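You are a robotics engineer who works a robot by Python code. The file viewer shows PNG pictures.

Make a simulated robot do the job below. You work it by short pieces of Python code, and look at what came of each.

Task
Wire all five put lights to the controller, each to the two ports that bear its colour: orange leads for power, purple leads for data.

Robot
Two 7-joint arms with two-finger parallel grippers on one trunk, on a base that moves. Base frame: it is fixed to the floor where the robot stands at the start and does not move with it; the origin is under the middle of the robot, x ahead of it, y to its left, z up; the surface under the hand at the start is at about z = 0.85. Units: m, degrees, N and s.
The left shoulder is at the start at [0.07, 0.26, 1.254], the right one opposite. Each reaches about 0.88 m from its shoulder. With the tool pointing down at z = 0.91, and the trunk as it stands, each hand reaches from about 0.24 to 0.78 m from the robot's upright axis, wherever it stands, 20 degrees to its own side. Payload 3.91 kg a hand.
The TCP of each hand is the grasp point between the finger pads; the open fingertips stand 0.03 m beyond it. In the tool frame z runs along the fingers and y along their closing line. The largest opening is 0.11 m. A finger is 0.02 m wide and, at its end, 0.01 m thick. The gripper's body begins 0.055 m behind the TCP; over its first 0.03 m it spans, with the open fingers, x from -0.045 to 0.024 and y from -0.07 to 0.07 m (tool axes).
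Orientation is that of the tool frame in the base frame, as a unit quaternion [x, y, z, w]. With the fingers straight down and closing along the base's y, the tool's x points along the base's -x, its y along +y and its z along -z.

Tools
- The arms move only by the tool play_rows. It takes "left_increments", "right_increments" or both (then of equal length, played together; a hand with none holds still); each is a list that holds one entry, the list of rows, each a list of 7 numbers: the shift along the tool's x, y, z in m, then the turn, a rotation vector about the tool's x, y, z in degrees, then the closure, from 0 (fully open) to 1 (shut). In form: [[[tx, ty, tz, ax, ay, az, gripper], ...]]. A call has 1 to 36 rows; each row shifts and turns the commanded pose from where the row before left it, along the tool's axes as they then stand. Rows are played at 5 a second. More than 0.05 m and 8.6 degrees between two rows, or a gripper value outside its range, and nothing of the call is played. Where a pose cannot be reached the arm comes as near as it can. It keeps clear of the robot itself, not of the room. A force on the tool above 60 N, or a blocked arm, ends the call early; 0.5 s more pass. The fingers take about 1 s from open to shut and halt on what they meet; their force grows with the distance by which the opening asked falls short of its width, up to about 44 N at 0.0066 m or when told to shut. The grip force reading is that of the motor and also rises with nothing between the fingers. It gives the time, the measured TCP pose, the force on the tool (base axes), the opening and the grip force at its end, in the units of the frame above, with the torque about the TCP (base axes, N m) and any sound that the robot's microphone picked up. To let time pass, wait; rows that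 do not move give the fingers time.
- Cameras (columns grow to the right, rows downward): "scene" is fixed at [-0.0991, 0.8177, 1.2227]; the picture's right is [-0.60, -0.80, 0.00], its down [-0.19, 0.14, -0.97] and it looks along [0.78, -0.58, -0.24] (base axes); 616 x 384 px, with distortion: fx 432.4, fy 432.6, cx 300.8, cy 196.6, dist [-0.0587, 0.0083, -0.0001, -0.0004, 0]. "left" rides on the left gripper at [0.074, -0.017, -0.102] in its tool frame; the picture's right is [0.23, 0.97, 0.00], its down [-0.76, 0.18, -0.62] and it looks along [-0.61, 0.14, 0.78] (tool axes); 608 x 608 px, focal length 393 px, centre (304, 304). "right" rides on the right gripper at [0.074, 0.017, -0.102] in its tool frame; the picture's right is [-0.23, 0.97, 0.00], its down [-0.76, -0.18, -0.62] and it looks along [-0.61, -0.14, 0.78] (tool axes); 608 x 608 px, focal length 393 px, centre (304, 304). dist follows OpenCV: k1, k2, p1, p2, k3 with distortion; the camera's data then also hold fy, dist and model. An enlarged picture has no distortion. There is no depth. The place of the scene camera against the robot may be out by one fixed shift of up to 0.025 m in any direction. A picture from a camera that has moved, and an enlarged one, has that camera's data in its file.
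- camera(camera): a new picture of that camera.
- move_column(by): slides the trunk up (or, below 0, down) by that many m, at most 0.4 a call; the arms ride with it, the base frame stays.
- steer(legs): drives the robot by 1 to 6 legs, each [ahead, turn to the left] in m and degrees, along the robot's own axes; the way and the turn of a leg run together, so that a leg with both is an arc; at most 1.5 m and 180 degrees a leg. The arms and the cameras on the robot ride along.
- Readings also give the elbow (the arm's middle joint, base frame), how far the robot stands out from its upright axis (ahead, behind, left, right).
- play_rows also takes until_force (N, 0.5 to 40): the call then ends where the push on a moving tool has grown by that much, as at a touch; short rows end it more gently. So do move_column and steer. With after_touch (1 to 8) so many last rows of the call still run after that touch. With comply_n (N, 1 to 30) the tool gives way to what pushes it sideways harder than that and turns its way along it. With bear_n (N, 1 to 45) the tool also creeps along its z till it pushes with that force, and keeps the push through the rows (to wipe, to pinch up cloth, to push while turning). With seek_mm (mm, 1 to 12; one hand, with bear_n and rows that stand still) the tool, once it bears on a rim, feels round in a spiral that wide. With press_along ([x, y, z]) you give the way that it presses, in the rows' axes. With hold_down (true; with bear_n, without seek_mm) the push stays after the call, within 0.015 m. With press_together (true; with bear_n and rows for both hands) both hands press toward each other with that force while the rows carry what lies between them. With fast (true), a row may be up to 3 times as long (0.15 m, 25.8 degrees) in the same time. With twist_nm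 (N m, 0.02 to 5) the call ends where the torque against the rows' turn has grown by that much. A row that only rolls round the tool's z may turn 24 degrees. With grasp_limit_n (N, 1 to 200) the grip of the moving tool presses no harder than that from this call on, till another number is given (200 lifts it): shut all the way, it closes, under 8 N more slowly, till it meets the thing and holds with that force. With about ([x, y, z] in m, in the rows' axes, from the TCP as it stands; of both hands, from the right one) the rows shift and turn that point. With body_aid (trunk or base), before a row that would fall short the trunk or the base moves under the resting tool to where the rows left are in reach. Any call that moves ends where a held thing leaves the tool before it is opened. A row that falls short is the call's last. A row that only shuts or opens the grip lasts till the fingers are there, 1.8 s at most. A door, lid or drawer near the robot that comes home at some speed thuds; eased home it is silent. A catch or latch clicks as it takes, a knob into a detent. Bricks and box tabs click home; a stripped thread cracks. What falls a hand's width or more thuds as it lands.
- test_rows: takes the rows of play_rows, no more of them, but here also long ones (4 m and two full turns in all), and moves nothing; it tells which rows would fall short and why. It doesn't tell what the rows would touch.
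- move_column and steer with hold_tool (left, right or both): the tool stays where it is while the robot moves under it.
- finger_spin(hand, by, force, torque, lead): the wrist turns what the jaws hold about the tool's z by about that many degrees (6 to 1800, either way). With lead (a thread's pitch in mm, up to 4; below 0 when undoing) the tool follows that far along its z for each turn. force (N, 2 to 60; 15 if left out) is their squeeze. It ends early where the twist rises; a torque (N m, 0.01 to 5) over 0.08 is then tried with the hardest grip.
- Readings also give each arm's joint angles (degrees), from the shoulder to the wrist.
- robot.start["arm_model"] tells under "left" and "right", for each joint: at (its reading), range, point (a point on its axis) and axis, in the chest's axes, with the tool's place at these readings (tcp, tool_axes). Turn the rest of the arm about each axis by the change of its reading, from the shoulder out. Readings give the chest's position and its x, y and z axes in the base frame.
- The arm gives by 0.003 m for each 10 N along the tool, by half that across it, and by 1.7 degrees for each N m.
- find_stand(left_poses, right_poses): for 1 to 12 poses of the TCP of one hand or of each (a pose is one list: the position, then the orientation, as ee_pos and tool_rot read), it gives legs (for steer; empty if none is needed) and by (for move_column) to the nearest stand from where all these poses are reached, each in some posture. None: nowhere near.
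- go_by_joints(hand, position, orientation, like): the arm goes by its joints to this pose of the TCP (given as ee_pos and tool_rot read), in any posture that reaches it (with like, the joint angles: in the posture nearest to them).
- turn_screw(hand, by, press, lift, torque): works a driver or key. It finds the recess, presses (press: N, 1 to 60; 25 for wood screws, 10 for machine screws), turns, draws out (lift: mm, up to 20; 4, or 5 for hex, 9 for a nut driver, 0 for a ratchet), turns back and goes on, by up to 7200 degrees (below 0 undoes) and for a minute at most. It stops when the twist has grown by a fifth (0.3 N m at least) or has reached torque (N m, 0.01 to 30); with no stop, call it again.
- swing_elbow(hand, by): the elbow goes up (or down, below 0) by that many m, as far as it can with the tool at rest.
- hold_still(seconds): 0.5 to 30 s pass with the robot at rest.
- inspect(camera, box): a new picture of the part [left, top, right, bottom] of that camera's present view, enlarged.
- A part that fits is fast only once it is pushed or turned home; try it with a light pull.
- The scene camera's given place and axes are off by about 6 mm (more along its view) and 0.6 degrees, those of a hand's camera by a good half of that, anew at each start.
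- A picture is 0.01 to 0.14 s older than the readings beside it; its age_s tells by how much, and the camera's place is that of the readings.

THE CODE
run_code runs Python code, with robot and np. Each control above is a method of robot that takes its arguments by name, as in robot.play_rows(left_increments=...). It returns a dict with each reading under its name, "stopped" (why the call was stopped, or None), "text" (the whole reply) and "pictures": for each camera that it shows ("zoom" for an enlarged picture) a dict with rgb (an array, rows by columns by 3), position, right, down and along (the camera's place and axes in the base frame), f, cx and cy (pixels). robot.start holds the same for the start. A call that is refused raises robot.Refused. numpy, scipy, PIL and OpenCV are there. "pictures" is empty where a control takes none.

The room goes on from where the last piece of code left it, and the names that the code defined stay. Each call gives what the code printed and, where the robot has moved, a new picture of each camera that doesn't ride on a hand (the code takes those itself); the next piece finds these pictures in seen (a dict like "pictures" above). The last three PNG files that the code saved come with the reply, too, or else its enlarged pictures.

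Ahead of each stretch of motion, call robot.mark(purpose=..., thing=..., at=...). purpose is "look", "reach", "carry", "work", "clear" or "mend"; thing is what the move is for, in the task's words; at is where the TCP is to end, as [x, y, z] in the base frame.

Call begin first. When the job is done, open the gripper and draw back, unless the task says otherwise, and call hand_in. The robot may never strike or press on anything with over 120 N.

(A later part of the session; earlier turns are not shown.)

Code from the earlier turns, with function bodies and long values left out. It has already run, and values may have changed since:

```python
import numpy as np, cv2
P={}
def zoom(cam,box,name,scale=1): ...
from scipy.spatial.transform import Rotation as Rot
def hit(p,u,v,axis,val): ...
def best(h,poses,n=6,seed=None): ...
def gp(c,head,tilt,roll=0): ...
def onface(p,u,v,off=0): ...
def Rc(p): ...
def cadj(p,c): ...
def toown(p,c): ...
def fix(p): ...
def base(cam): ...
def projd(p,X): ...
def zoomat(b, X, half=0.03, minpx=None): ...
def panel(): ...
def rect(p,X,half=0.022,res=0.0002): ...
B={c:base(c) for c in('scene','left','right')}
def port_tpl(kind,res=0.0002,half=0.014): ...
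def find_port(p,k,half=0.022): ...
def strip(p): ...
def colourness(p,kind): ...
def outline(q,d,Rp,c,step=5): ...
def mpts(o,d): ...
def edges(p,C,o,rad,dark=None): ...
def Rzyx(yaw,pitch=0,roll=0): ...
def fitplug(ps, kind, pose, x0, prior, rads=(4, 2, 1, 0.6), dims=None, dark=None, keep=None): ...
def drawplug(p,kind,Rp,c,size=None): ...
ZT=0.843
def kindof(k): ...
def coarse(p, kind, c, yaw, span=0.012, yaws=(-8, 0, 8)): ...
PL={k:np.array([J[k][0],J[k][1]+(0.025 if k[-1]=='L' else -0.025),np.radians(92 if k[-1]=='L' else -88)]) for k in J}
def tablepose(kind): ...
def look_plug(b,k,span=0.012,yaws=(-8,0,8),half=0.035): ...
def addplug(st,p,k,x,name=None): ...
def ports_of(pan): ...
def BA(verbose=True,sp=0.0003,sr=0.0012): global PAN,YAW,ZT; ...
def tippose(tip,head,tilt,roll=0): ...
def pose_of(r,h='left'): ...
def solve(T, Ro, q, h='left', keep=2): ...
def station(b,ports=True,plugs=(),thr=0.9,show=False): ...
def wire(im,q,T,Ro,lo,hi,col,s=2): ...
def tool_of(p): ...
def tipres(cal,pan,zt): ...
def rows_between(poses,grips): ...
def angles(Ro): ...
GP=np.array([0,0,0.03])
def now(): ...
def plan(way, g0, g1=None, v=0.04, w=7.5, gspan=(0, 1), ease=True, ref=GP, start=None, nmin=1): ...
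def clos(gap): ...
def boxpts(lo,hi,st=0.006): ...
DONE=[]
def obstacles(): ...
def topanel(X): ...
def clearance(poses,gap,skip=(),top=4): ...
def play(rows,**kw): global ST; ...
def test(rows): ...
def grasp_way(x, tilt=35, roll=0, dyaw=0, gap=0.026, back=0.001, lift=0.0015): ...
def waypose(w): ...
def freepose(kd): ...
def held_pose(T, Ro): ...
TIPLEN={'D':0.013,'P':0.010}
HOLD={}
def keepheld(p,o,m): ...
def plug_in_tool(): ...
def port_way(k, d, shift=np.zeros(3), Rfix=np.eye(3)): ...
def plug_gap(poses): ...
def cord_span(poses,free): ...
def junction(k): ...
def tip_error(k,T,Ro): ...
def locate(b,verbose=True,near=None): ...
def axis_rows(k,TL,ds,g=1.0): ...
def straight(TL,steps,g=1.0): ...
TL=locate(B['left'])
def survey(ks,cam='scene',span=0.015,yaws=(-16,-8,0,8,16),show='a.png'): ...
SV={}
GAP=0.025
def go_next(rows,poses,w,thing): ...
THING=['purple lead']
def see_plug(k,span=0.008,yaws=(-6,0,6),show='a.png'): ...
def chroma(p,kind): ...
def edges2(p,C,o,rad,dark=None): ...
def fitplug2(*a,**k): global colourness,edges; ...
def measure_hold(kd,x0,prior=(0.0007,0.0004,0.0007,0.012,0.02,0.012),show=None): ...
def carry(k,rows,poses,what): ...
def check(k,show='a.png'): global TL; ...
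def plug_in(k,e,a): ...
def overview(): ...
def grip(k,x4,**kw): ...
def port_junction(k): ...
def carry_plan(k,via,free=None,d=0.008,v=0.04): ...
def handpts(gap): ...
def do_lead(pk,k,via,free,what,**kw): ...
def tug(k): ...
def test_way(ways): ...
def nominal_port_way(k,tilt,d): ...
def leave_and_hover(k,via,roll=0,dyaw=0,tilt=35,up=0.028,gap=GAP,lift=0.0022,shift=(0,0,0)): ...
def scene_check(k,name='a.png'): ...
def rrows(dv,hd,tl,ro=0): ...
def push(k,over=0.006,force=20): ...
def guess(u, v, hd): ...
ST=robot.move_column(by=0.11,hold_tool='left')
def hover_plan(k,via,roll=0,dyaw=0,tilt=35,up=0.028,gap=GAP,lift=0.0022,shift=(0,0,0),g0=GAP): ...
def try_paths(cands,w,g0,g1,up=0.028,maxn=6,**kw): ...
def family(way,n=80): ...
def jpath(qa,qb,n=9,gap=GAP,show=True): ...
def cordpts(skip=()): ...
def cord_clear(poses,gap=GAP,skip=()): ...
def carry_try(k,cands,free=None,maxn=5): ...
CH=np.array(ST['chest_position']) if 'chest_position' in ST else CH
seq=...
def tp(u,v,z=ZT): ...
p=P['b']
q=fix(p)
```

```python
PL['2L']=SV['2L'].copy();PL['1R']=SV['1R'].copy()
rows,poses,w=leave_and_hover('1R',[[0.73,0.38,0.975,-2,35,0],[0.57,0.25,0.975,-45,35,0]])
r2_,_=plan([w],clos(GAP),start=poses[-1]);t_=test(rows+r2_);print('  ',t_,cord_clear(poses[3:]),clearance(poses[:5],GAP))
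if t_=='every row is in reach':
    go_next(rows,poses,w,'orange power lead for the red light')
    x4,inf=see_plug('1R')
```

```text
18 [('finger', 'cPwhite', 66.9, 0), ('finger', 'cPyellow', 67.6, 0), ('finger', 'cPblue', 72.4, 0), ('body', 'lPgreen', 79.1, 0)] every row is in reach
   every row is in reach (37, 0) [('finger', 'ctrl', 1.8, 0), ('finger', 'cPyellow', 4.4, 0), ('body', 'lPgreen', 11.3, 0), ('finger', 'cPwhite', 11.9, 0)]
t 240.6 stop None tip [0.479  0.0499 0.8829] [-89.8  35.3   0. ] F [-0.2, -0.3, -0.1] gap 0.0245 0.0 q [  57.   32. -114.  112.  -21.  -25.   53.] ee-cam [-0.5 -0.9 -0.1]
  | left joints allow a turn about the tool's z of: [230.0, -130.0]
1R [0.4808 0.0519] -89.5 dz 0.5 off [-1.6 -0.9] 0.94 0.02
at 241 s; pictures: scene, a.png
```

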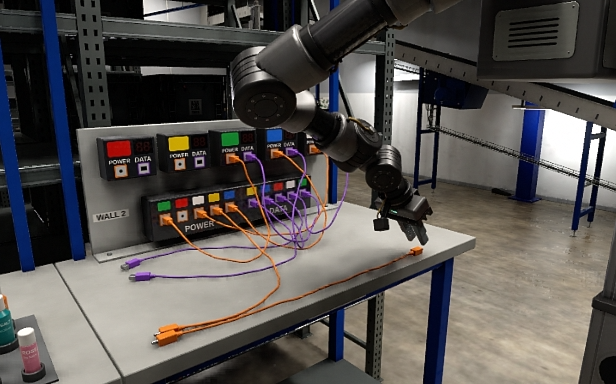

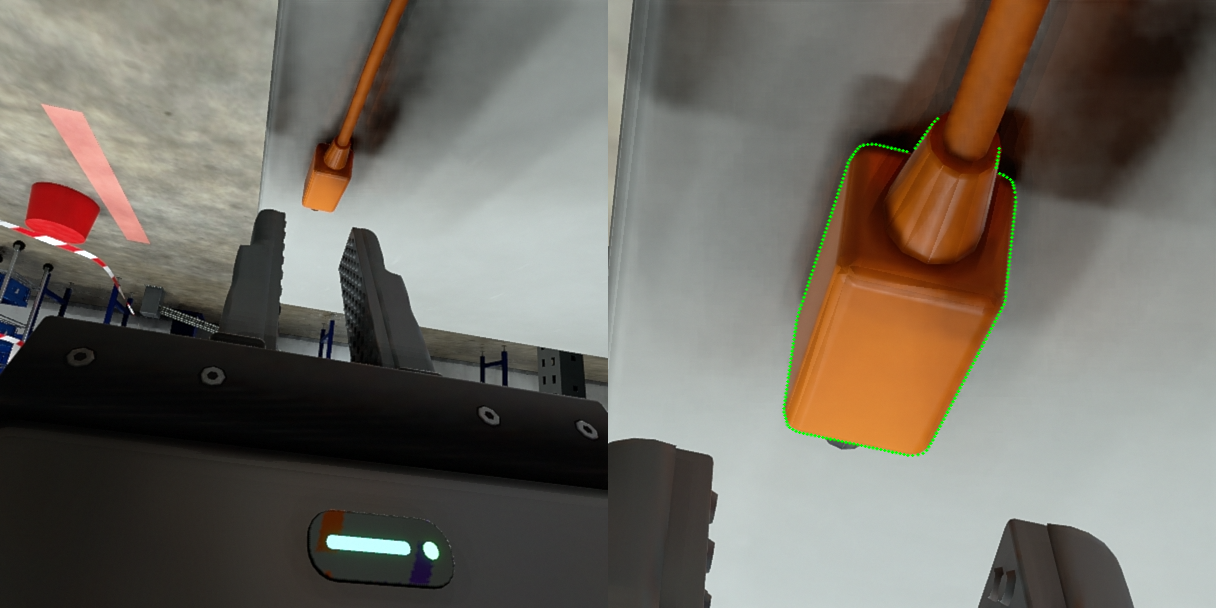

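```python
grip('1R',x4)
via=[[0.495,0.062,0.90,-86,35,0],[0.61,0.26,1.01,-50,35,0],[0.715,0.45,0.965,-4,35,0]]
rows,poses=carry_plan('cPred',via,'1L');print(cord_clear(poses[2:-3],0.015))
print([np.round(T_+R_@GP,3).tolist() for T_,R_ in poses])
okg=0.012<ST['left_finger_gap']<0.0148 and np.abs(np.degrees(HOLD['x'][3:])).max()<4 and test(rows)=='every row is in reach'
if okg:
    i=[j for j,(T_,R_) in enumerate(poses) if (T_+R_@GP)[1]>0.36][0];print(i)
    robot.mark(purpose='carry',thing='orange power lead for the red light',at=poses[-1][0].tolist())
    play(rows[:i]);rest=rows[i:];overview()
```

```text
t 242.6 stop None tip [0.4813 0.0493 0.8591] [-89.7  34.8   0.3] F [-0.7, 0.1, 0.6] gap 0.0133 43.9 q [  54.   31. -114.  108.  -19.  -24.   50.] ee-cam [0.5 0.6 0.6]
  | left joints allow a turn about the tool's z of: [230.0, -130.0]
elbow [0.5005, 0.4304, 1.2021]
expect [ 2.8309  0.2    30.1602]
hold [ 3.08  0.4  32.09] [ 0.67 -0.27 -0.22] 0.64 0.033 [0.39 0.17 0.77]
19 [('finger', 'cPwhite', 16.4, 18), ('finger', 'cPgreen', 17.3, 19), ('finger', 'ctrl', 21.2, 19), ('shank', 'cPwhite', 25.4, 19)] tip gap 8.0 span 0.539 every row is in reach
(48, 14)
[[0.481, 0.049, 0.859], [0.486, 0.053, 0.877], [0.5, 0.068, 0.909], [0.516, 0.091, 0.934], [0.532, 0.117, 0.956], [0.548, 0.146, 0.975], [0.565, 0.176, 0.99], [0.582, 0.208, 1.001], [0.599, 0.241, 1.009], [0.617, 0.274, 1.01], [0.632, 0.309, 1.007], [0.644, 0.344, 1.002], [0.657, 0.377, 0.995], [0.671, 0.409, 0.987], [0.69, 0.437, 0.977], [0.721, 0.45, 0.962], [0.755, 0.45, 0.945], [0.79, 0.449, 0.931], [0.818, 0.449, 0.927], [0.833, 0.45, 0.926]]
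12
t 245.5 stop None tip [0.6596 0.3764 0.993 ] [-24.4  34.9  -0.1] F [-0.1, -0.6, 0.5] gap 0.0133 44.1 q [  71.   71. -108.  115.  -22.  -24.   90.] ee-cam [ 1.7  0.3 -2. ]
  | left joints allow a turn about the tool's z of: [260.0, -80.0]
b (385, 616, 3) 724.4 361.4 79.0
at 246 s; pictures: scene, a.png, r.png, b.png
```

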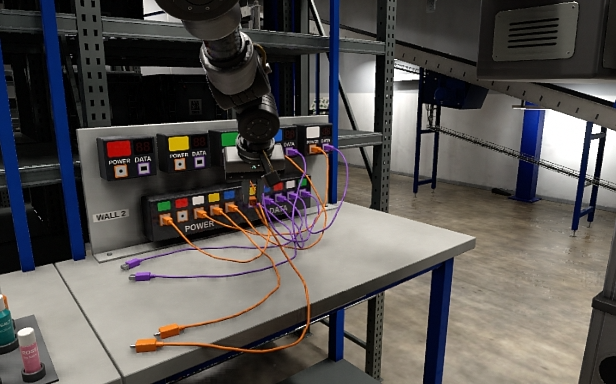

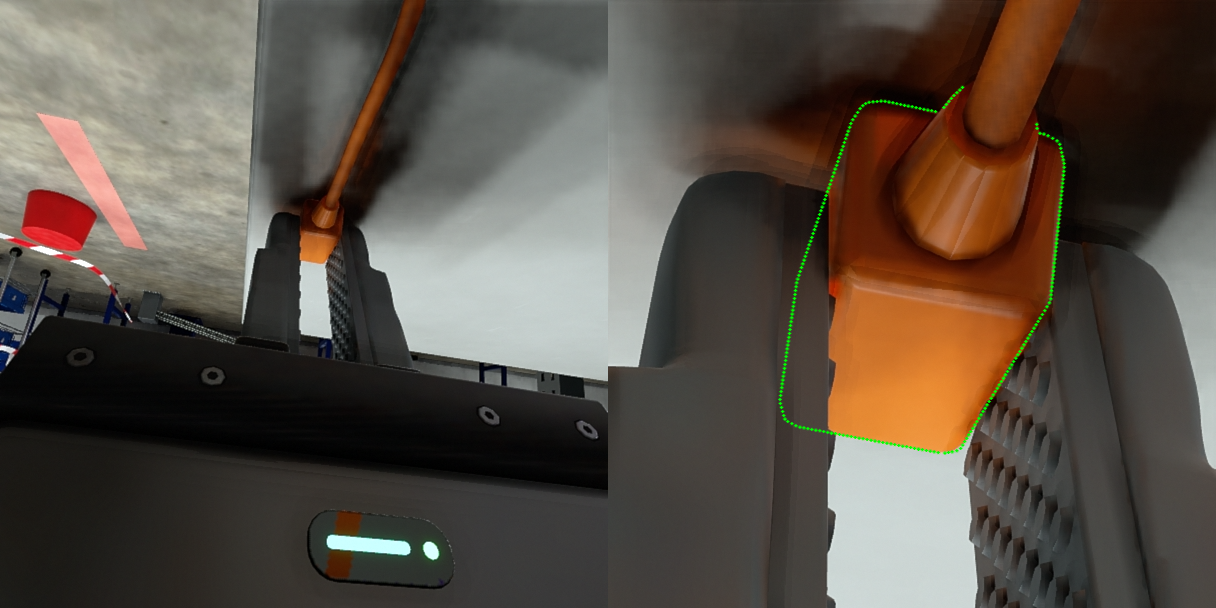

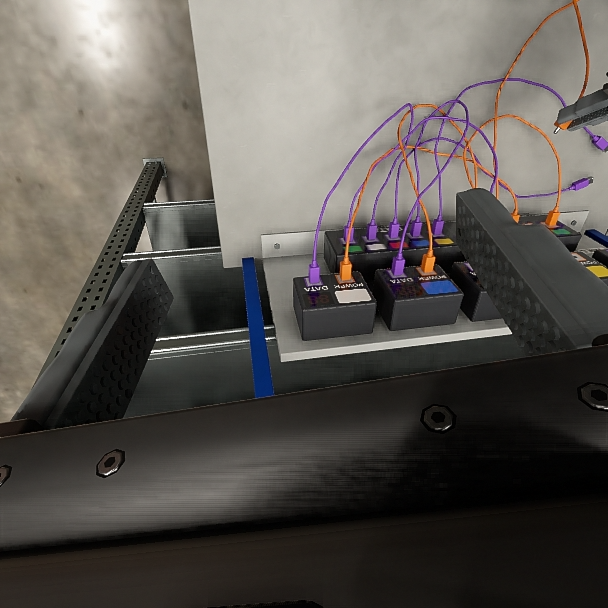

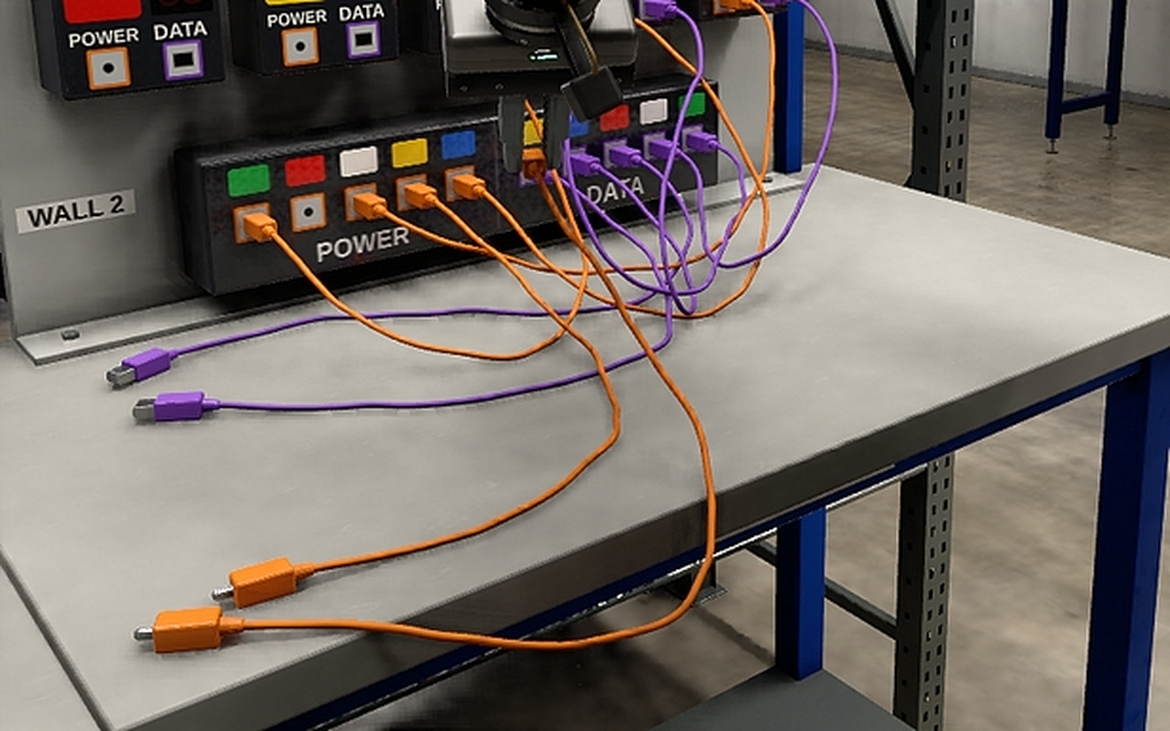

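```python
via=[[0.745,0.405,0.99,-8,35,0],[0.79,0.443,0.947,0,35,0]]
we=port_way('cPred',0.008);n,t,Z=panel()
rows,poses=plan(via+[np.r_[we[:3]-0.016*n+[0,0,0.002],we[3:]],we],1,v=0.028,w=8)
print(len(rows),clearance(poses,0.015,skip=('table',)),cord_clear(poses,0.015),plug_gap(poses),test(rows))
if test(rows)=='every row is in reach' and clearance(poses,0.015,skip=('table',))[0][2]>8:
    e,a=carry('cPred',rows,poses,'orange power lead for the red light');overview()
```

```text
10 [('finger', 'cPwhite', 16.5, 10), ('finger', 'cPgreen', 17.3, 10), ('finger', 'ctrl', 21.2, 10), ('shank', 'cPwhite', 25.4, 10)] (25, 9) 8.0 every row is in reach
t 248.6 stop None tip [0.8309 0.4537 0.9277] [ 1.1 34.8  0.5] F [0.6, 0.0, -0.1] gap 0.0133 44.5 q [  67.   49. -102.   71.  -24.  -18.  107.] ee-cam [ 1.3 -2.2 -1.2]
  | left joints allow a turn about the tool's z of: [300.0, -340.0]
hold [ 3.1   0.36 32.04] [ 0.04 -0.15 -0.31] 0.65 0.019 [0.22 0.1  0.43]
locate {'cPgreen': (9, 0.08), 'cPred': (15, 0.09), 'cPwhite': (38, 0.13), 'cPyellow': (40, 0.02)} dT [-1.57 -0.58  0.32] dR [ 0.01 -0.   -0.01] band -0.05
tip against port [-11.5    3.33   1.96] [ 0.17  0.08 -0.55]
b (385, 616, 3) 724.4 361.4 79.0
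at 249 s; pictures: scene, a.png, r.png, b.png
```

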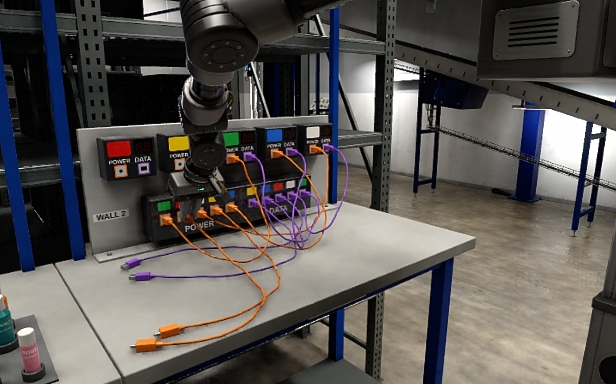

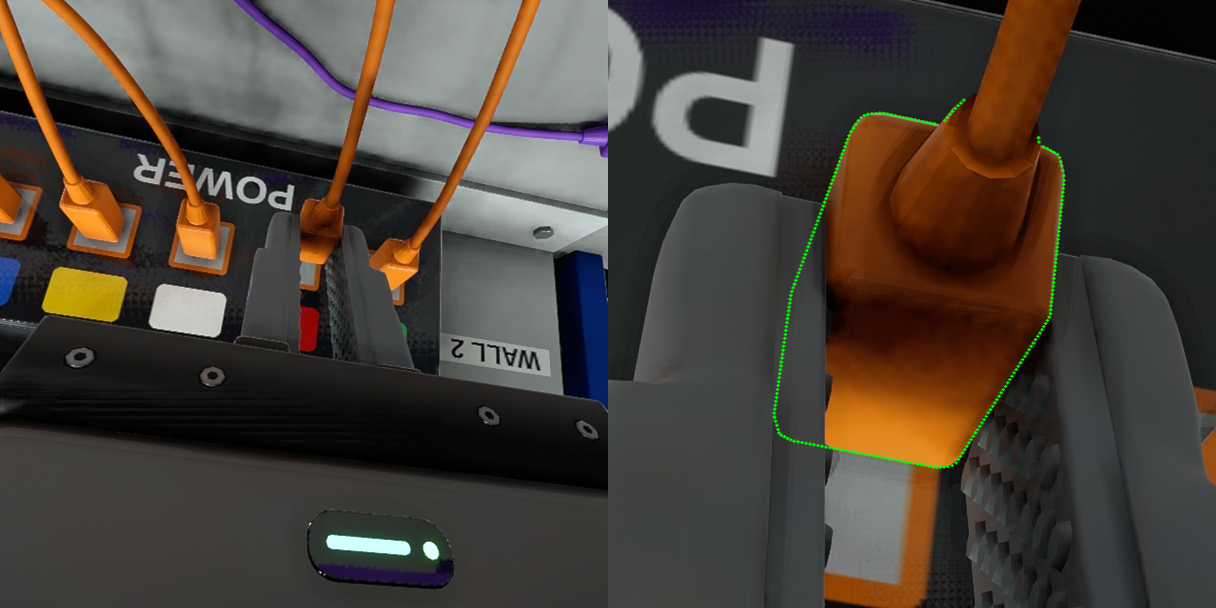

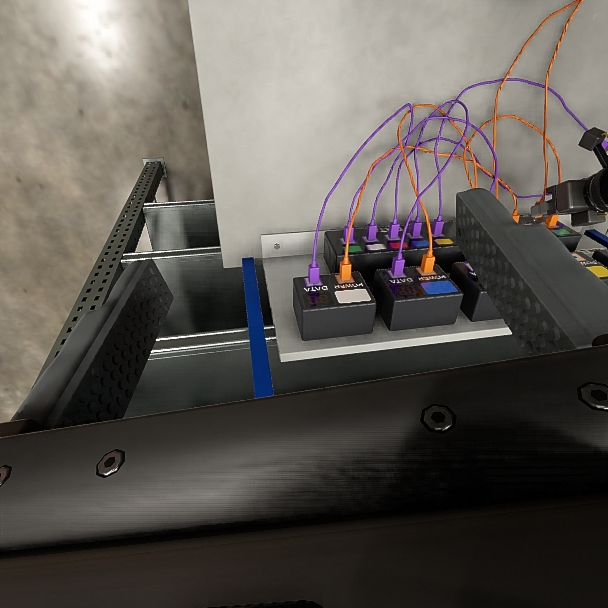

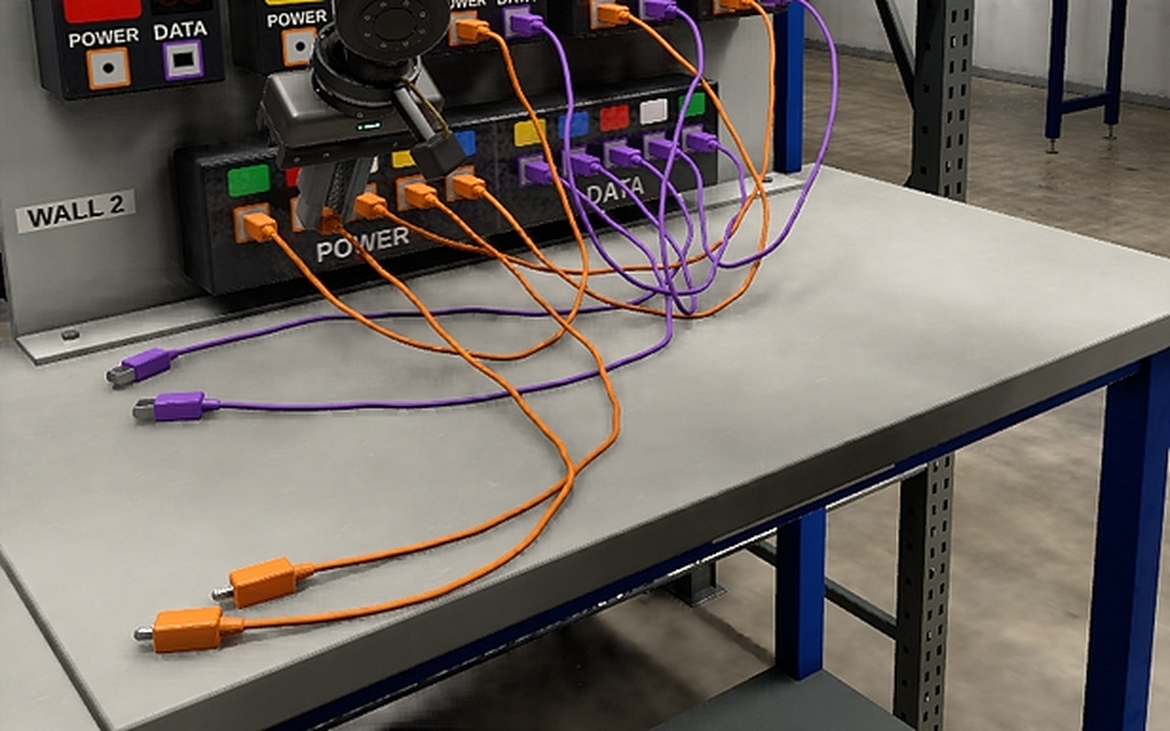

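```python
def plug_in2(k):
    rows,poses=axis_rows(k,TL,[0.007,0.005,0.0035] if tip_error(k,*TL)[0][0]<-0.008 else [0.0045,0.0035])
    robot.mark(purpose='work',thing=THING[0],at=waypose(port_way(k,-TIPLEN[HOLD['kd']]))[0].tolist())
    play(rows);e,a=check(k)
    if not(np.abs(e[1:]).max()<0.002 and e[0]<-0.0015 and np.abs(a).max()<3): print('NOT ALIGNED');return False
    e,a=push(k)
    if 'snap' in ST['text'] and e[0]>TIPLEN[HOLD['kd']]-0.0012: return tug(k)
    print('NO SNAP OR SHALLOW');return False
ok=plug_in2('cPred');print(ok,len(DONE))
```

```text
t 249.6 stop None tip [0.8373 0.4479 0.9259] [ 1.7 34.5  0.1] F [0.7, 0.1, 1.0] gap 0.0133 44.0 q [  68.   47. -104.   69.  -24.  -17.  108.] ee-cam [-0.2 -0.6 -1.6]
  | left joints allow a turn about the tool's z of: [300.0, -340.0]
hold [ 3.13  0.32 31.97] [-0.1  -0.16 -0.44] 0.66 0.024 [0.21 0.1  0.42]
locate {'cPgreen': (18, 0.02), 'cPred': (9, 0.03), 'cPwhite': (39, 0.08), 'cPyellow': (40, 0.04)} dT [-0.74  1.54 -0.63] dR [0.07 0.01 0.  ] band -0.03
tip against port [-4.44 -0.41 -0.81] [-0.26  0.31 -0.1 ]
t 252.4 stop None tip [0.8524 0.4497 0.9271] [ 1.8 34.4  0.5] F [-12.8, 1.0, 0.3] gap 0.0133 44.1 q [  68.   44. -103.   64.  -25.  -14.  107.] ee-cam [ 0.3  0.  -1.5]
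  | left joints allow a turn about the tool's z of: [300.0, -340.0]
  | heard: snap
hold [ 3.17  0.32 31.86] [-0.07  0.01 -0.43] 0.65 0.019 [0.22 0.1  0.44]
locate {'cPgreen': (35, 0.01), 'cPred': (11, 0.03), 'cPwhite': (38, 0.11), 'cPyellow': (39, 0.03)} dT [-1.26  0.81 -1.02] dR [0.03 0.01 0.  ] band -0.04
tip against port [10.01  0.25 -0.13] [0.14 0.65 0.04]
t 253.3 stop None tip [0.8532 0.4506 0.9268] [ 2.  35.1  0.6] F [1.1, 2.4, 0.1] gap 0.0133 44.1 q [  68.   45. -103.   65.  -24.  -16.  107.] ee-cam [ 0.8 -0.9 -2. ]
  | left joints allow a turn about the tool's z of: [300.0, -340.0]
hold [ 3.21  0.3  31.79] [-0.06  0.04 -0.41] 0.66 0.02 [0.22 0.1  0.43]
locate {'cPgreen': (34, 0.02), 'cPred': (12, 0.05), 'cPwhite': (39, 0.09), 'cPyellow': (40, 0.02)} dT [-2.07 -0.18 -0.93] dR [-0.01  0.02 -0.01] band -0.04
tip against port [ 9.95  0.25 -0.02] [ 0.15 -0.07  0.28]
pull 1.2 N; depth 10.0 -> 10.0 holds
True 16
at 253 s; pictures: scene, a.png
```

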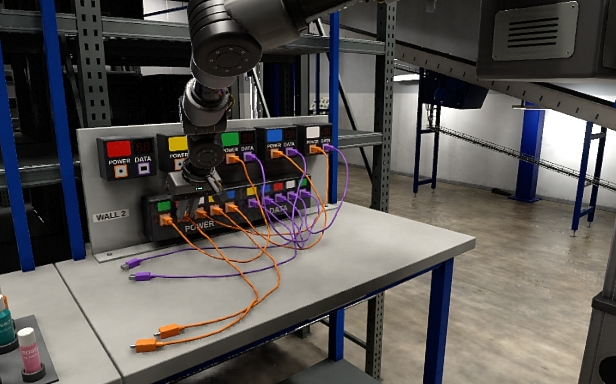

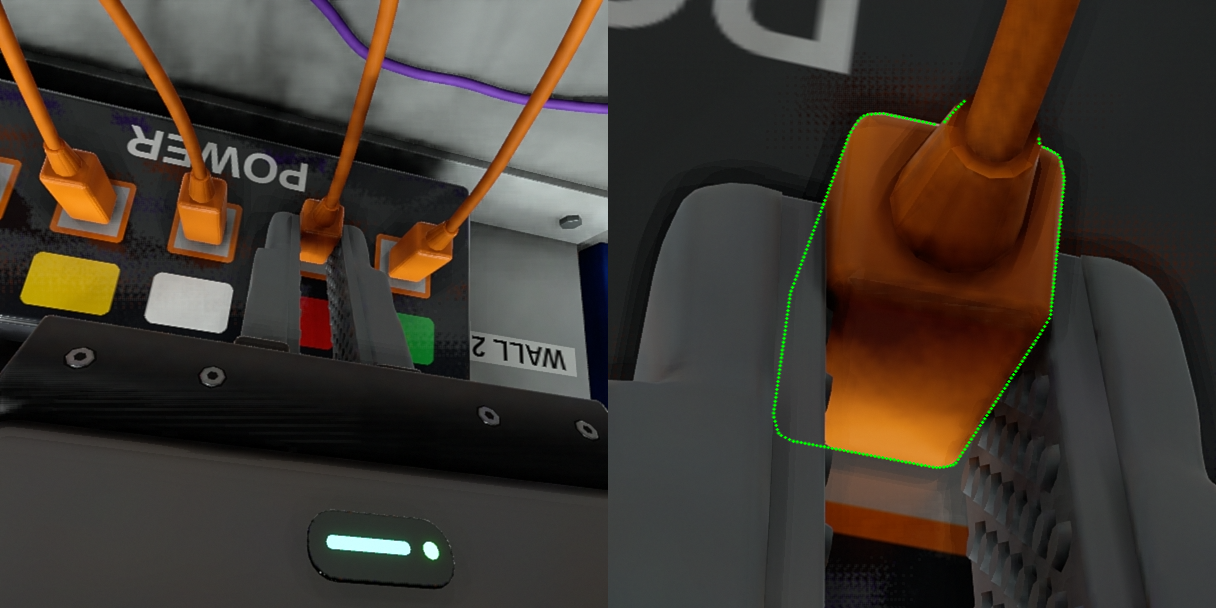

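```python
overview();PL['1L']=guess(188,630,72)
survey(['7L','10L','2L','1L'],span=0.008,yaws=(-8,0,8),show='a.png')
for k_ in ['7L','10L','2L','1L']: PL[k_]=SV[k_].copy()
x=PL['10L']
for tilt in (35,25,20,15,10):
    for dy in (0,-6,-12,-18):
        w=grasp_way(x,tilt,0,dy,0.032,back=0.0033,lift=0.0022);ps=[waypose(w)]
        print(tilt,dy,clearance(ps,0.032,skip=('table',),top=3),cord_clear(ps,0.032))
```

```text
b (385, 616, 3) 724.4 361.4 79.0
7L [0.7253 0.5956] 60.1 moved [-0.  0.] 0.98 0.099
10L [0.8071 0.5919] 112.5 moved [-0.2  0. ] 0.79 0.051
2L [0.4958 0.6277] 84.5 moved [-0.3  0.1] 0.93 0.145
1L [0.4776 0.6688] 61.6 moved [-0.5  0.1] 0.95 0.097
35 0 [('cam', 'ctrl', -24.9, 0), ('body', 'light1', -24.4, 0), ('body', 'ctrl', -23.3, 0)] (13, 0)
35 -6 [('body', 'light1', -24.6, 0), ('cam', 'ctrl', -24.4, 0), ('body', 'ctrl', -15.6, 0)] (5, 0)
35 -12 [('body', 'light1', -19.7, 0), ('body', 'ctrl', -18.3, 0), ('cam', 'ctrl', -10.4, 0)] (3, 0)
35 -18 [('body', 'ctrl', -11.1, 0), ('cam', 'cPred', -5.8, 0), ('body', 'light1', -1.6, 0)] (2, 0)
25 0 [('cam', 'ctrl', -24.6, 0), ('body', 'light0', -21.5, 0), ('body', 'light1', -17.1, 0)] (9, 0)
25 -6 [('cam', 'ctrl', -22.7, 0), ('body', 'light1', -20.6, 0), ('body', 'light0', -14.0, 0)] (11, 0)
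25 -12 [('body', 'light1', -15.6, 0), ('cam', 'ctrl', -8.8, 0), ('body', 'light0', -6.5, 0)] (9, 0)
25 -18 [('body', 'ctrl', -8.8, 0), ('cam', 'cPred', -0.6, 0), ('body', 'light1', -0.2, 0)] (9, 0)
20 0 [('cam', 'ctrl', -24.5, 0), ('body', 'light0', -21.9, 0), ('body', 'ctrl', -3.5, 0)] (10, 0)
20 -6 [('cam', 'ctrl', -20.8, 0), ('body', 'light0', -14.5, 0), ('body', 'light1', -5.6, 0)] (11, 0)
20 -12 [('body', 'light1', -7.9, 0), ('cam', 'ctrl', -7.7, 0), ('body', 'light0', -6.4, 0)] (10, 0)
20 -18 [('body', 'ctrl', 0.3, 0), ('body', 'light1', 0.7, 0), ('cam', 'cPgreen', 1.2, 0)] (13, 0)
15 0 [('body', 'light0', -22.3, 0), ('cam', 'ctrl', -21.7, 0), ('body', 'ctrl', 6.5, 0)] (16, 0)
15 -6 [('cam', 'ctrl', -15.7, 0), ('body', 'light0', -14.7, 0), ('body', 'ctrl', 3.5, 0)] (17, 0)
15 -12 [('body', 'light0', -6.5, 0), ('cam', 'ctrl', -6.4, 0), ('body', 'ctrl', 1.4, 0)] (17, 0)
15 -18 [('body', 'light0', 2.5, 0), ('cam', 'ctrl', 6.5, 0), ('body', 'light1', 6.8, 0)] (17, 0)
10 0 [('body', 'light0', -21.5, 0), ('cam', 'ctrl', -15.3, 0), ('cam', 'cPgreen', 16.3, 0)] (25, 0)
10 -6 [('body', 'light0', -14.2, 0), ('cam', 'ctrl', -10.8, 0), ('body', 'ctrl', 14.3, 0)] (25, 0)
10 -12 [('body', 'light0', -6.4, 0), ('cam', 'ctrl', -3.3, 0), ('body', 'ctrl', 10.4, 0)] (24, 0)
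10 -18 [('body', 'light0', 2.6, 0), ('cam', 'ctrl', 6.8, 0), ('body', 'ctrl', 10.4, 0)] (25, 0)
at 253 s; pictures: r.png, b.png, a.png
```

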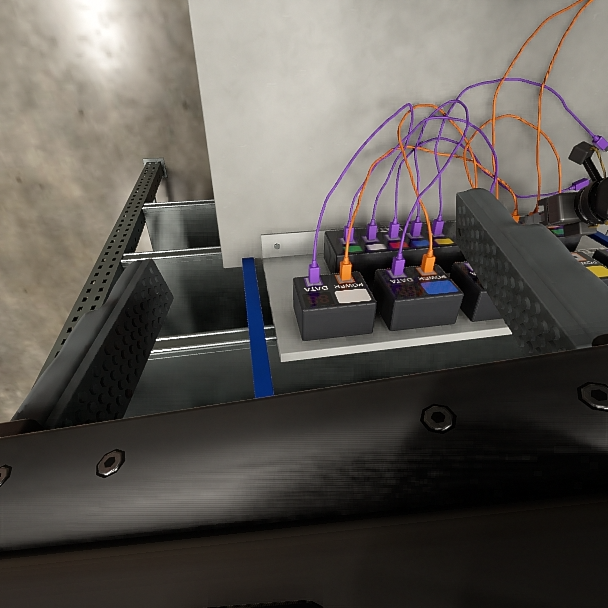

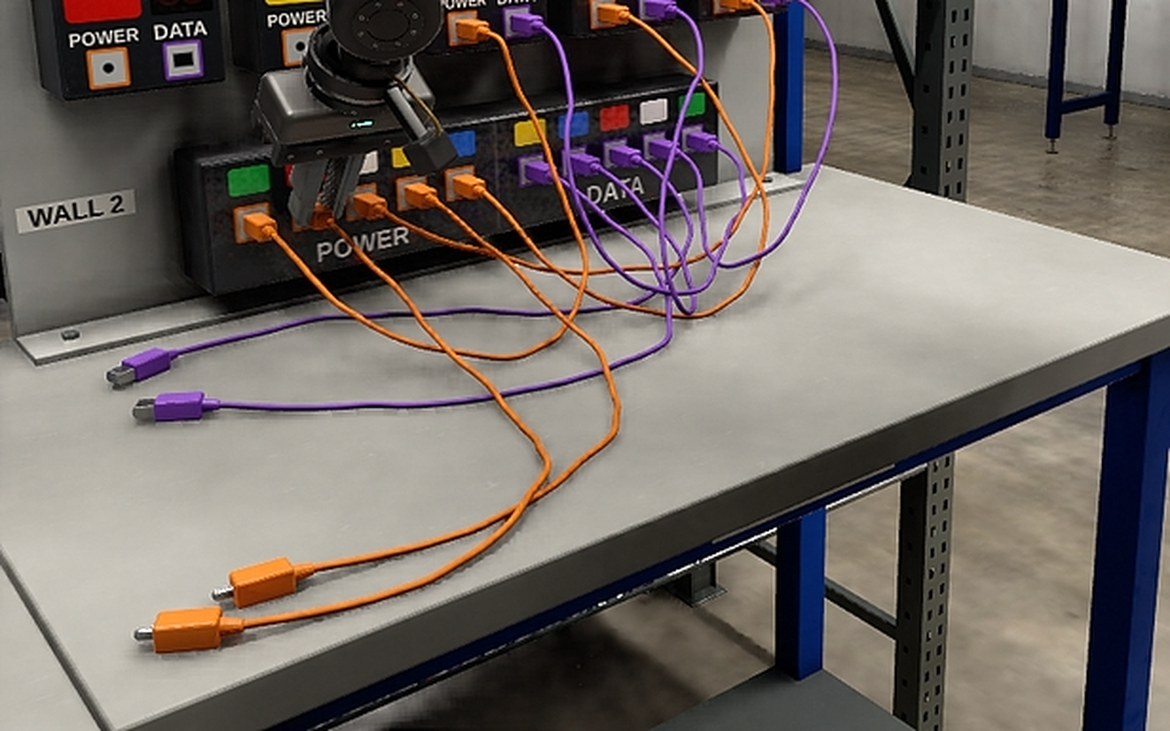

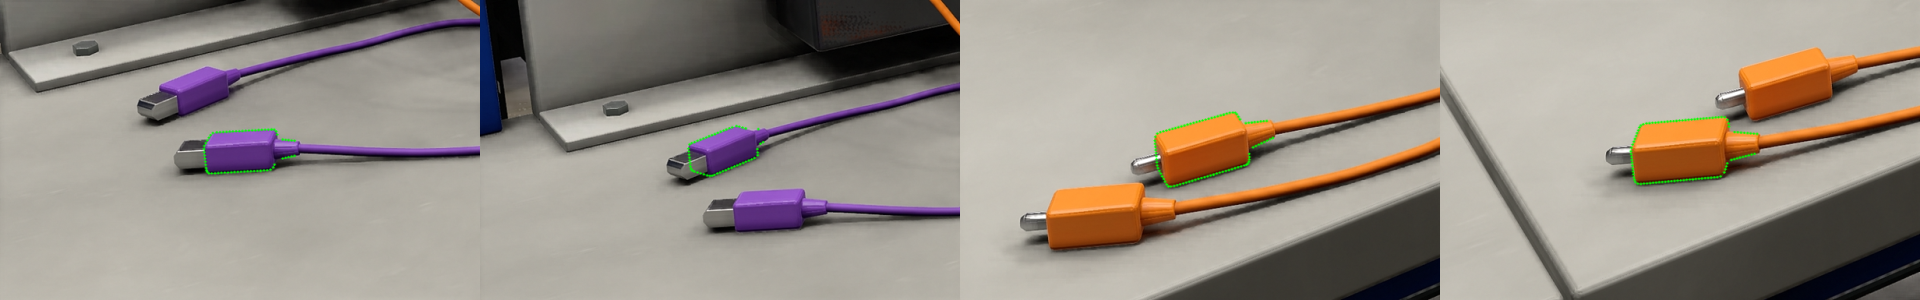

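```python
x=PL['10L'];res=[]
for tilt in (12,16,20,25):
    for dy in (-12,-17,-22,-28):
        for roll in (0,-6,6,-10,10):
            for sh,gap in ((0,0.034),(0.012,0.056)):
                w=grasp_way(x,tilt,roll,dy,gap,back=0.0033,lift=0.0022);side=Rot.from_euler('z',w[3],degrees=True).apply([0,1,0]);w[:3]+=side*sh
                ps=[waypose(w)];c=clearance(ps,gap,skip=('table',),top=2);cc=cord_clear(ps,gap)[0]
                res.append((min(c[0][2],cc+6),tilt,dy,roll,sh,c,cc))
res.sort(key=lambda r:-r[0])
for dy in (-12,-17,-22,-28):
    for r in [r for r in res if r[2]==dy][:4]: print(r)
    print([ (r[0],r[1],r[4]) for r in res if r[2]==dy and r[3]==0])
```

```text
(22.9, 12, -12, -10, 0.012, [('cam', 'cPgreen', 22.9, 0), ('cam', 'ctrl', 27.4, 0)], 31)
(18.3, 12, -12, -6, 0.012, [('cam', 'ctrl', 18.3, 0), ('cam', 'cPgreen', 18.8, 0)], 28)
(16.3, 16, -12, -10, 0.012, [('cam', 'cPgreen', 16.3, 0), ('body', 'ctrl', 22.0, 0)], 25)
(15.1, 12, -12, -10, 0, [('cam', 'ctrl', 15.1, 0), ('cam', 'cPgreen', 18.2, 0)], 27)
[(4.6, 12, 0.012), (4.5, 16, 0.012), (-0.8, 20, 0.012), (-3.7, 25, 0.012), (-6.6, 12, 0), (-6.7, 16, 0), (-7.9, 20, 0), (-15.6, 25, 0)]
(24.8, 12, -17, -10, 0.012, [('cam', 'cPgreen', 24.8, 0), ('body', 'ctrl', 28.5, 0)], 33)
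(20.3, 12, -17, -6, 0.012, [('cam', 'cPgreen', 20.3, 0), ('body', 'ctrl', 22.8, 0)], 29)
(20.3, 12, -17, -10, 0, [('cam', 'cPgreen', 20.3, 0), ('body', 'ctrl', 21.3, 0)], 29)
(18.5, 16, -17, -10, 0.012, [('cam', 'cPgreen', 18.5, 0), ('body', 'ctrl', 24.2, 0)], 27)
[(12.8, 12, 0.012), (7.5, 16, 0.012), (1.2, 20, 0.012), (0.9, 16, 0), (0.8, 12, 0), (0.1, 25, 0.012), (-1.6, 20, 0), (-7.7, 25, 0)]
(26.8, 12, -22, -10, 0.012, [('cam', 'cPgreen', 26.8, 0), ('body', 'ctrl', 29.9, 0)], 35)
(21.6, 12, -22, -6, 0.012, [('cam', 'cPgreen', 21.6, 0), ('body', 'ctrl', 23.4, 0)], 31)
(20.8, 12, -22, -10, 0, [('body', 'ctrl', 20.8, 0), ('cam', 'cPgreen', 22.2, 0)], 30)
(20.8, 16, -22, -10, 0.012, [('cam', 'cPgreen', 20.8, 0), ('body', 'ctrl', 26.9, 0)], 29)
[(14.3, 12, 0.012), (7.8, 16, 0.012), (6.8, 12, 0), (4.3, 16, 0), (2.3, 25, 0.012), (1.6, 20, 0.012), (-3.6, 20, 0), (-5.3, 25, 0)]
(31.4, 12, -28, -10, 0.012, [('cam', 'cPgreen', 31.4, 0), ('body', 'ctrl', 31.5, 0)], 38)
(26.7, 16, -28, -10, 0.012, [('cam', 'cPgreen', 26.7, 0), ('body', 'ctrl', 29.7, 0)], 31)
(24.3, 12, -28, -6, 0.012, [('cam', 'cPgreen', 24.3, 0), ('body', 'ctrl', 25.9, 0)], 33)
(22.3, 20, -28, -10, 0.012, [('cam', 'cPgreen', 22.3, 0), ('body', 'ctrl', 28.3, 0)], 26)
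[(14.5, 12, 0.012), (8.8, 16, 0.012), (6.4, 12, 0), (4.3, 25, 0.012), (3.9, 20, 0.012), (1.1, 25, 0), (1.0, 20, 0), (0.9, 16, 0)]
at 253 s; pictures: none, as the robot has not moved
```

```python
def w10(x,tilt=12,dy=-12,roll=-5,sh=0.014,gap=0.056,lift=0.0022):
    w=grasp_way(x,tilt,roll,dy,gap,back=0.0033,lift=lift);side=Rot.from_euler('z',w[3],degrees=True).apply([0,1,0]);w[:3]+=side*sh;return w
W10=w10(PL['10L']);print(W10,clearance([waypose(W10)],0.056,top=5),cord_clear([waypose(W10)],0.056))
CH=np.array(ST['chest_position']);print(CH)
family(W10)
CH0=CH.copy();CH=CH0-[0,0,0.1];family(W10);family(nominal_port_way('lDred',12,0.012));CH=CH0
g7=list(grasp_way(PL['7L'],35,0,0,GAP,back=0.0033,lift=0.0022));print(clearance([waypose(np.array(g7))],GAP),cord_clear([waypose(np.array(g7))]))
seq=[[0.825,0.45,0.95,2,35,0],[0.76,0.52,0.97,25,35,0],list(np.array(g7)+[0,0,0.028,0,0,0]),g7,[0.72,0.57,0.90,55,35,0],[0.73,0.48,1.0,25,35,0],list(nominal_port_way('lDyellow',35,0.055)),list(nominal_port_way('lDyellow',35,0.012))]
print(test_way(seq))
print(test_way(seq+[[0.80,0.40,1.08,2,35,0],[0.76,0.55,1.02,50,22,0],list(W10+[-0.02,0,0.06,0,0,0]),list(W10)]))
```

```text
[  0.7932   0.5898   0.8559 100.4773  12.      -5.    ] [('finger', 'table', 2.0, 0), ('cam', 'ctrl', 18.1, 0), ('cam', 'cPgreen', 18.1, 0), ('body', 'ctrl', 23.3, 0), ('body', 'light0', 23.6, 0)] (27, 0)
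Traceback (most recent call last):
  File "code132", line 4, in <module>
    CH=np.array(ST['chest_position']);print(CH)
                ~~^^^^^^^^^^^^^^^^^^
KeyError: 'chest_position'
at 253 s; pictures: none, as the robot has not moved
```

```python
ck=[k_ for k_ in ST if 'chest' in k_];print(ck,ST[ck[0]]);CH=np.array(ST['chest position'])
family(W10)
CH0=CH.copy();CH=CH0-[0,0,0.1];family(W10);family(nominal_port_way('lDred',12,0.012));CH=CH0
g7=list(grasp_way(PL['7L'],35,0,0,GAP,back=0.0033,lift=0.0022));print(clearance([waypose(np.array(g7))],GAP),cord_clear([waypose(np.array(g7))]))
seq=[[0.825,0.45,0.95,2,35,0],[0.76,0.52,0.97,25,35,0],list(np.array(g7)+[0,0,0.028,0,0,0]),g7,[0.72,0.57,0.90,55,35,0],[0.73,0.48,1.0,25,35,0],list(nominal_port_way('lDyellow',35,0.055)),list(nominal_port_way('lDyellow',35,0.012))]
print(test_way(seq))
print(test_way(seq+[[0.80,0.40,1.08,2,35,0],[0.76,0.55,1.02,50,22,0],list(W10+[-0.02,0,0.06,0,0,0]),list(W10)]))
```

```text
['chest position', 'chest axes'] [0.1624, -0.0005, 1.4128]
[  0.7932   0.5898   0.8559 100.4773  12.      -5.    ]
[  0.7932   0.5898   0.8559 100.4773  12.      -5.    ]
     [  80.   28. -147.   26.  -45.   32. -146.] 0
     [  71.   22. -147.    4.  -50.   44. -155.] 0
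     [ 68.  30. -34.   2. -49. -49. 132.] 0
     [ 56.  32. -11.  24. -47. -68. 127.] 22
     [ 47.  28.   5.  38. -25. -81. 103.] 34
     [ 46.  23.   8.  42.   7. -84.  72.] 31
     [ 49.  20.   9.  36.  30. -80.  50.] 34
     [ 61.  18.  23.  17.  50. -60.  26.] 15
[ 0.8486  0.5327  1.0498  1.7    12.      0.    ]
     [ 103.   35. -134.   42.  -59.   31.  107.] 13
     [  94.   29. -105.   14.  -78.   16.   79.] 6
     [ 89.  31. -39.   2. -77. -44.  52.] 0
     [  60.   21.    7.   54.   31. -106.  -49.] 9
     [ 75.  32.   7.  22. -77. -83.  47.] 7
     [  58.   20.   11.   56.   19. -106.  -39.] 9
     [ 74.  31.  11.  23. -76. -86.  45.] 8
     [  58.   20.   15.   57.    9. -106.  -31.] 9
     [ 72.  29.  17.  27. -74. -91.  42.] 10
     [  58.   20.   19.   57.   -5. -106.  -21.] 9
     [ 71.  28.  20.  29. -73. -94.  40.] 11
     [  58.   20.   21.   57.  -10. -106.  -17.] 9
     [ 69.  27.  25.  33. -70. -98.  36.] 14
     [  59.   20.   25.   55.  -24. -106.   -6.] 9
     [ 68.  26.  26.  33. -69. -99.  35.] 15
     [  60.   20.   27.   54.  -29. -106.   -3.] 9
     [  68.   26.   28.   36.  -67. -101.   33.] 14
     [  60.   20.   28.   53.  -33. -106.    1.] 9
     [  67.   24.   29.   38.  -64. -102.   29.] 13
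     [  95.   23.  111.   15.   78.   16. -129.] 6
[('finger', 'table', 2.2, 0), ('shank', 'table', 28.1, 0), ('cam', 'table', 52.0, 0), ('body', 'table', 64.0, 0)] (30, 0)
every row is in reach
left hand would fall short: row 12 (row 12: the arm is stretched; short by 0.021 m and 0.0 degrees; the last pose is in reach with the trunk moved by -0.05 m; with body_aid the robot looks for a place from which the rows are in reach)
at 253 s; pictures: scene
```

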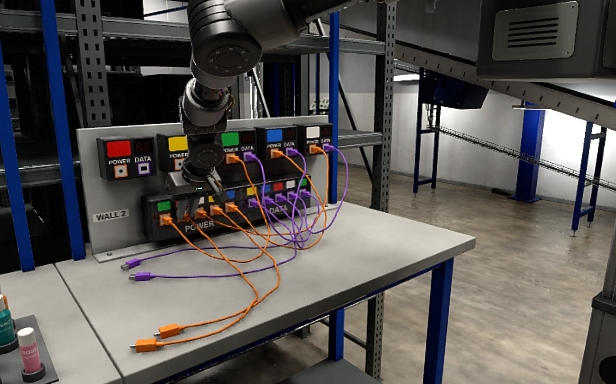

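```python
rows,poses,w=leave_and_hover('7L',[[0.765,0.52,0.965,25,35,0]])
r2_,_=plan([w],clos(GAP),start=poses[-1]);t_=test(rows+r2_);print('  ',t_,cord_clear(poses[3:]),clearance(poses[:5],GAP))
if t_=='every row is in reach':
    go_next(rows,poses,w,'purple data lead of the yellow light')
    x4,inf=see_plug('7L')
```

```text
11 [('finger', 'cPred', 43.8, 0), ('finger', 'cPgreen', 44.7, 0), ('finger', 'ctrl', 62.0, 0), ('finger', 'cPwhite', 67.0, 0)] every row is in reach
   every row is in reach (44, 0) [('finger', 'ctrl', 1.0, 0), ('finger', 'cPred', 4.3, 0), ('finger', 'cPwhite', 11.8, 0), ('finger', 'cPgreen', 12.1, 0)]
t 257.2 stop None tip [0.7265 0.5965 0.8833] [59.5 34.6 -0.2] F [0.2, 0.0, -0.4] gap 0.0245 0.0 q [ 59.  50. -94.  66. -44. -40. 159.] ee-cam [-0.1 -0.2 -1.1]
  | left joints allow a turn about the tool's z of: [360.0, -280.0]
7L [0.7247 0.5972] 59.8 dz 0.3 off [-0.6  1.6] 0.97 0.037
at 257 s; pictures: scene, a.png
```

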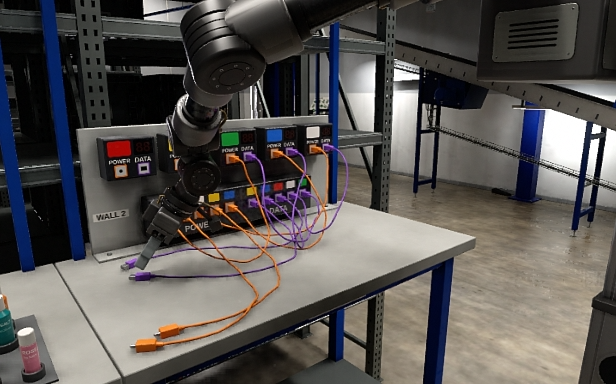

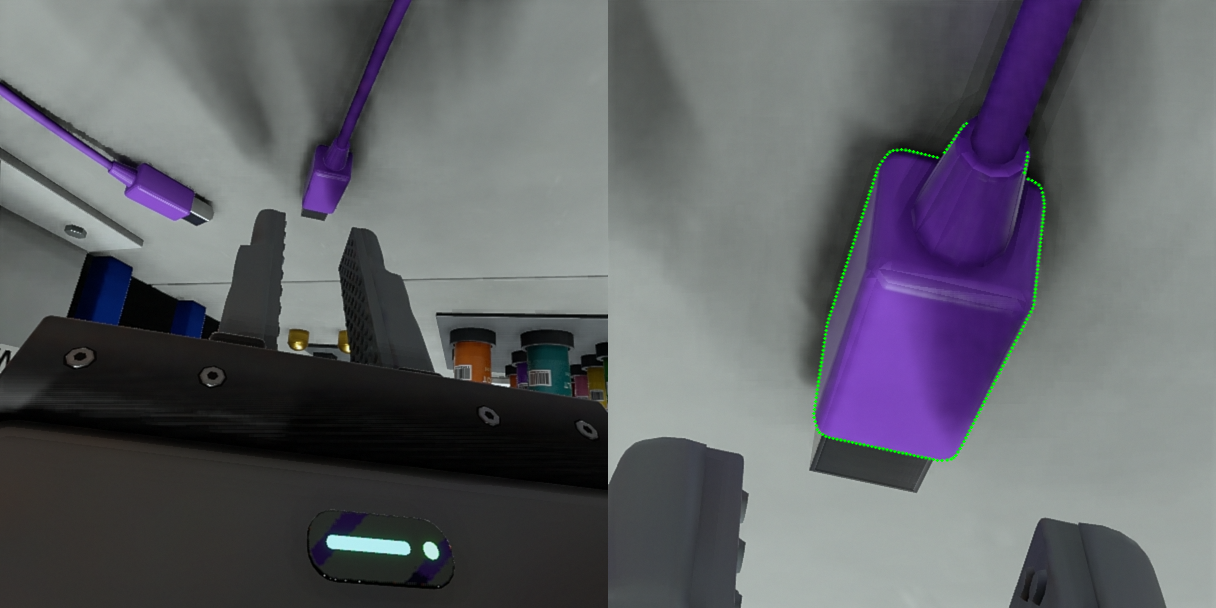

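```python
x7=x4.copy()
x10,inf=see_plug('10L',show='c.png');x4=x7
grip('7L',x4)
cands=[[[0.722,0.58,0.895,56,35,0],[x1,y1,z1,h1,35,0]] for x1,y1,z1,h1 in [(0.74,0.47,1.01,22),(0.75,0.46,1.02,18),(0.76,0.44,1.035,10)]]
good=carry_try('lDyellow',cands,'cDyellow')
```

```text
10L [0.8069 0.5935] 112.4 dz 0.2 off [-0.2  1.7] 0.91 0.025
t 258.9 stop None tip [0.7256 0.5986 0.8565] [60.1 35.  -0.1] F [0.6, -0.4, 0.5] gap 0.0139 44.2 q [ 53.  47. -89.  59. -39. -40. 153.] ee-cam [ 1.4  0.6 -0.7]
  | left joints allow a turn about the tool's z of: [360.0, -280.0]
elbow [0.4549, 0.5191, 1.2491]
expect [ 2.8309  0.2    30.1602]
hold [ 2.27  0.25 30.4 ] [-0.06 -0.4  -0.12] 0.64 0.037 [0.28 0.12 0.53]
3 of 3 every row is in reach
(11, [[0.722, 0.58, 0.895, 56, 35, 0], [0.74, 0.47, 1.01, 22, 35, 0]], (59, 1), 0.354, [('finger', 'light1', 24.0, 9)])
(11, [[0.722, 0.58, 0.895, 56, 35, 0], [0.75, 0.46, 1.02, 18, 35, 0]], (59, 1), 0.354, [('finger', 'light1', 24.0, 9)])
(11, [[0.722, 0.58, 0.895, 56, 35, 0], [0.76, 0.44, 1.035, 10, 35, 0]], (60, 1), 0.354, [('finger', 'light1', 24.0, 9)])
at 259 s; pictures: scene, c.png, a.png
```

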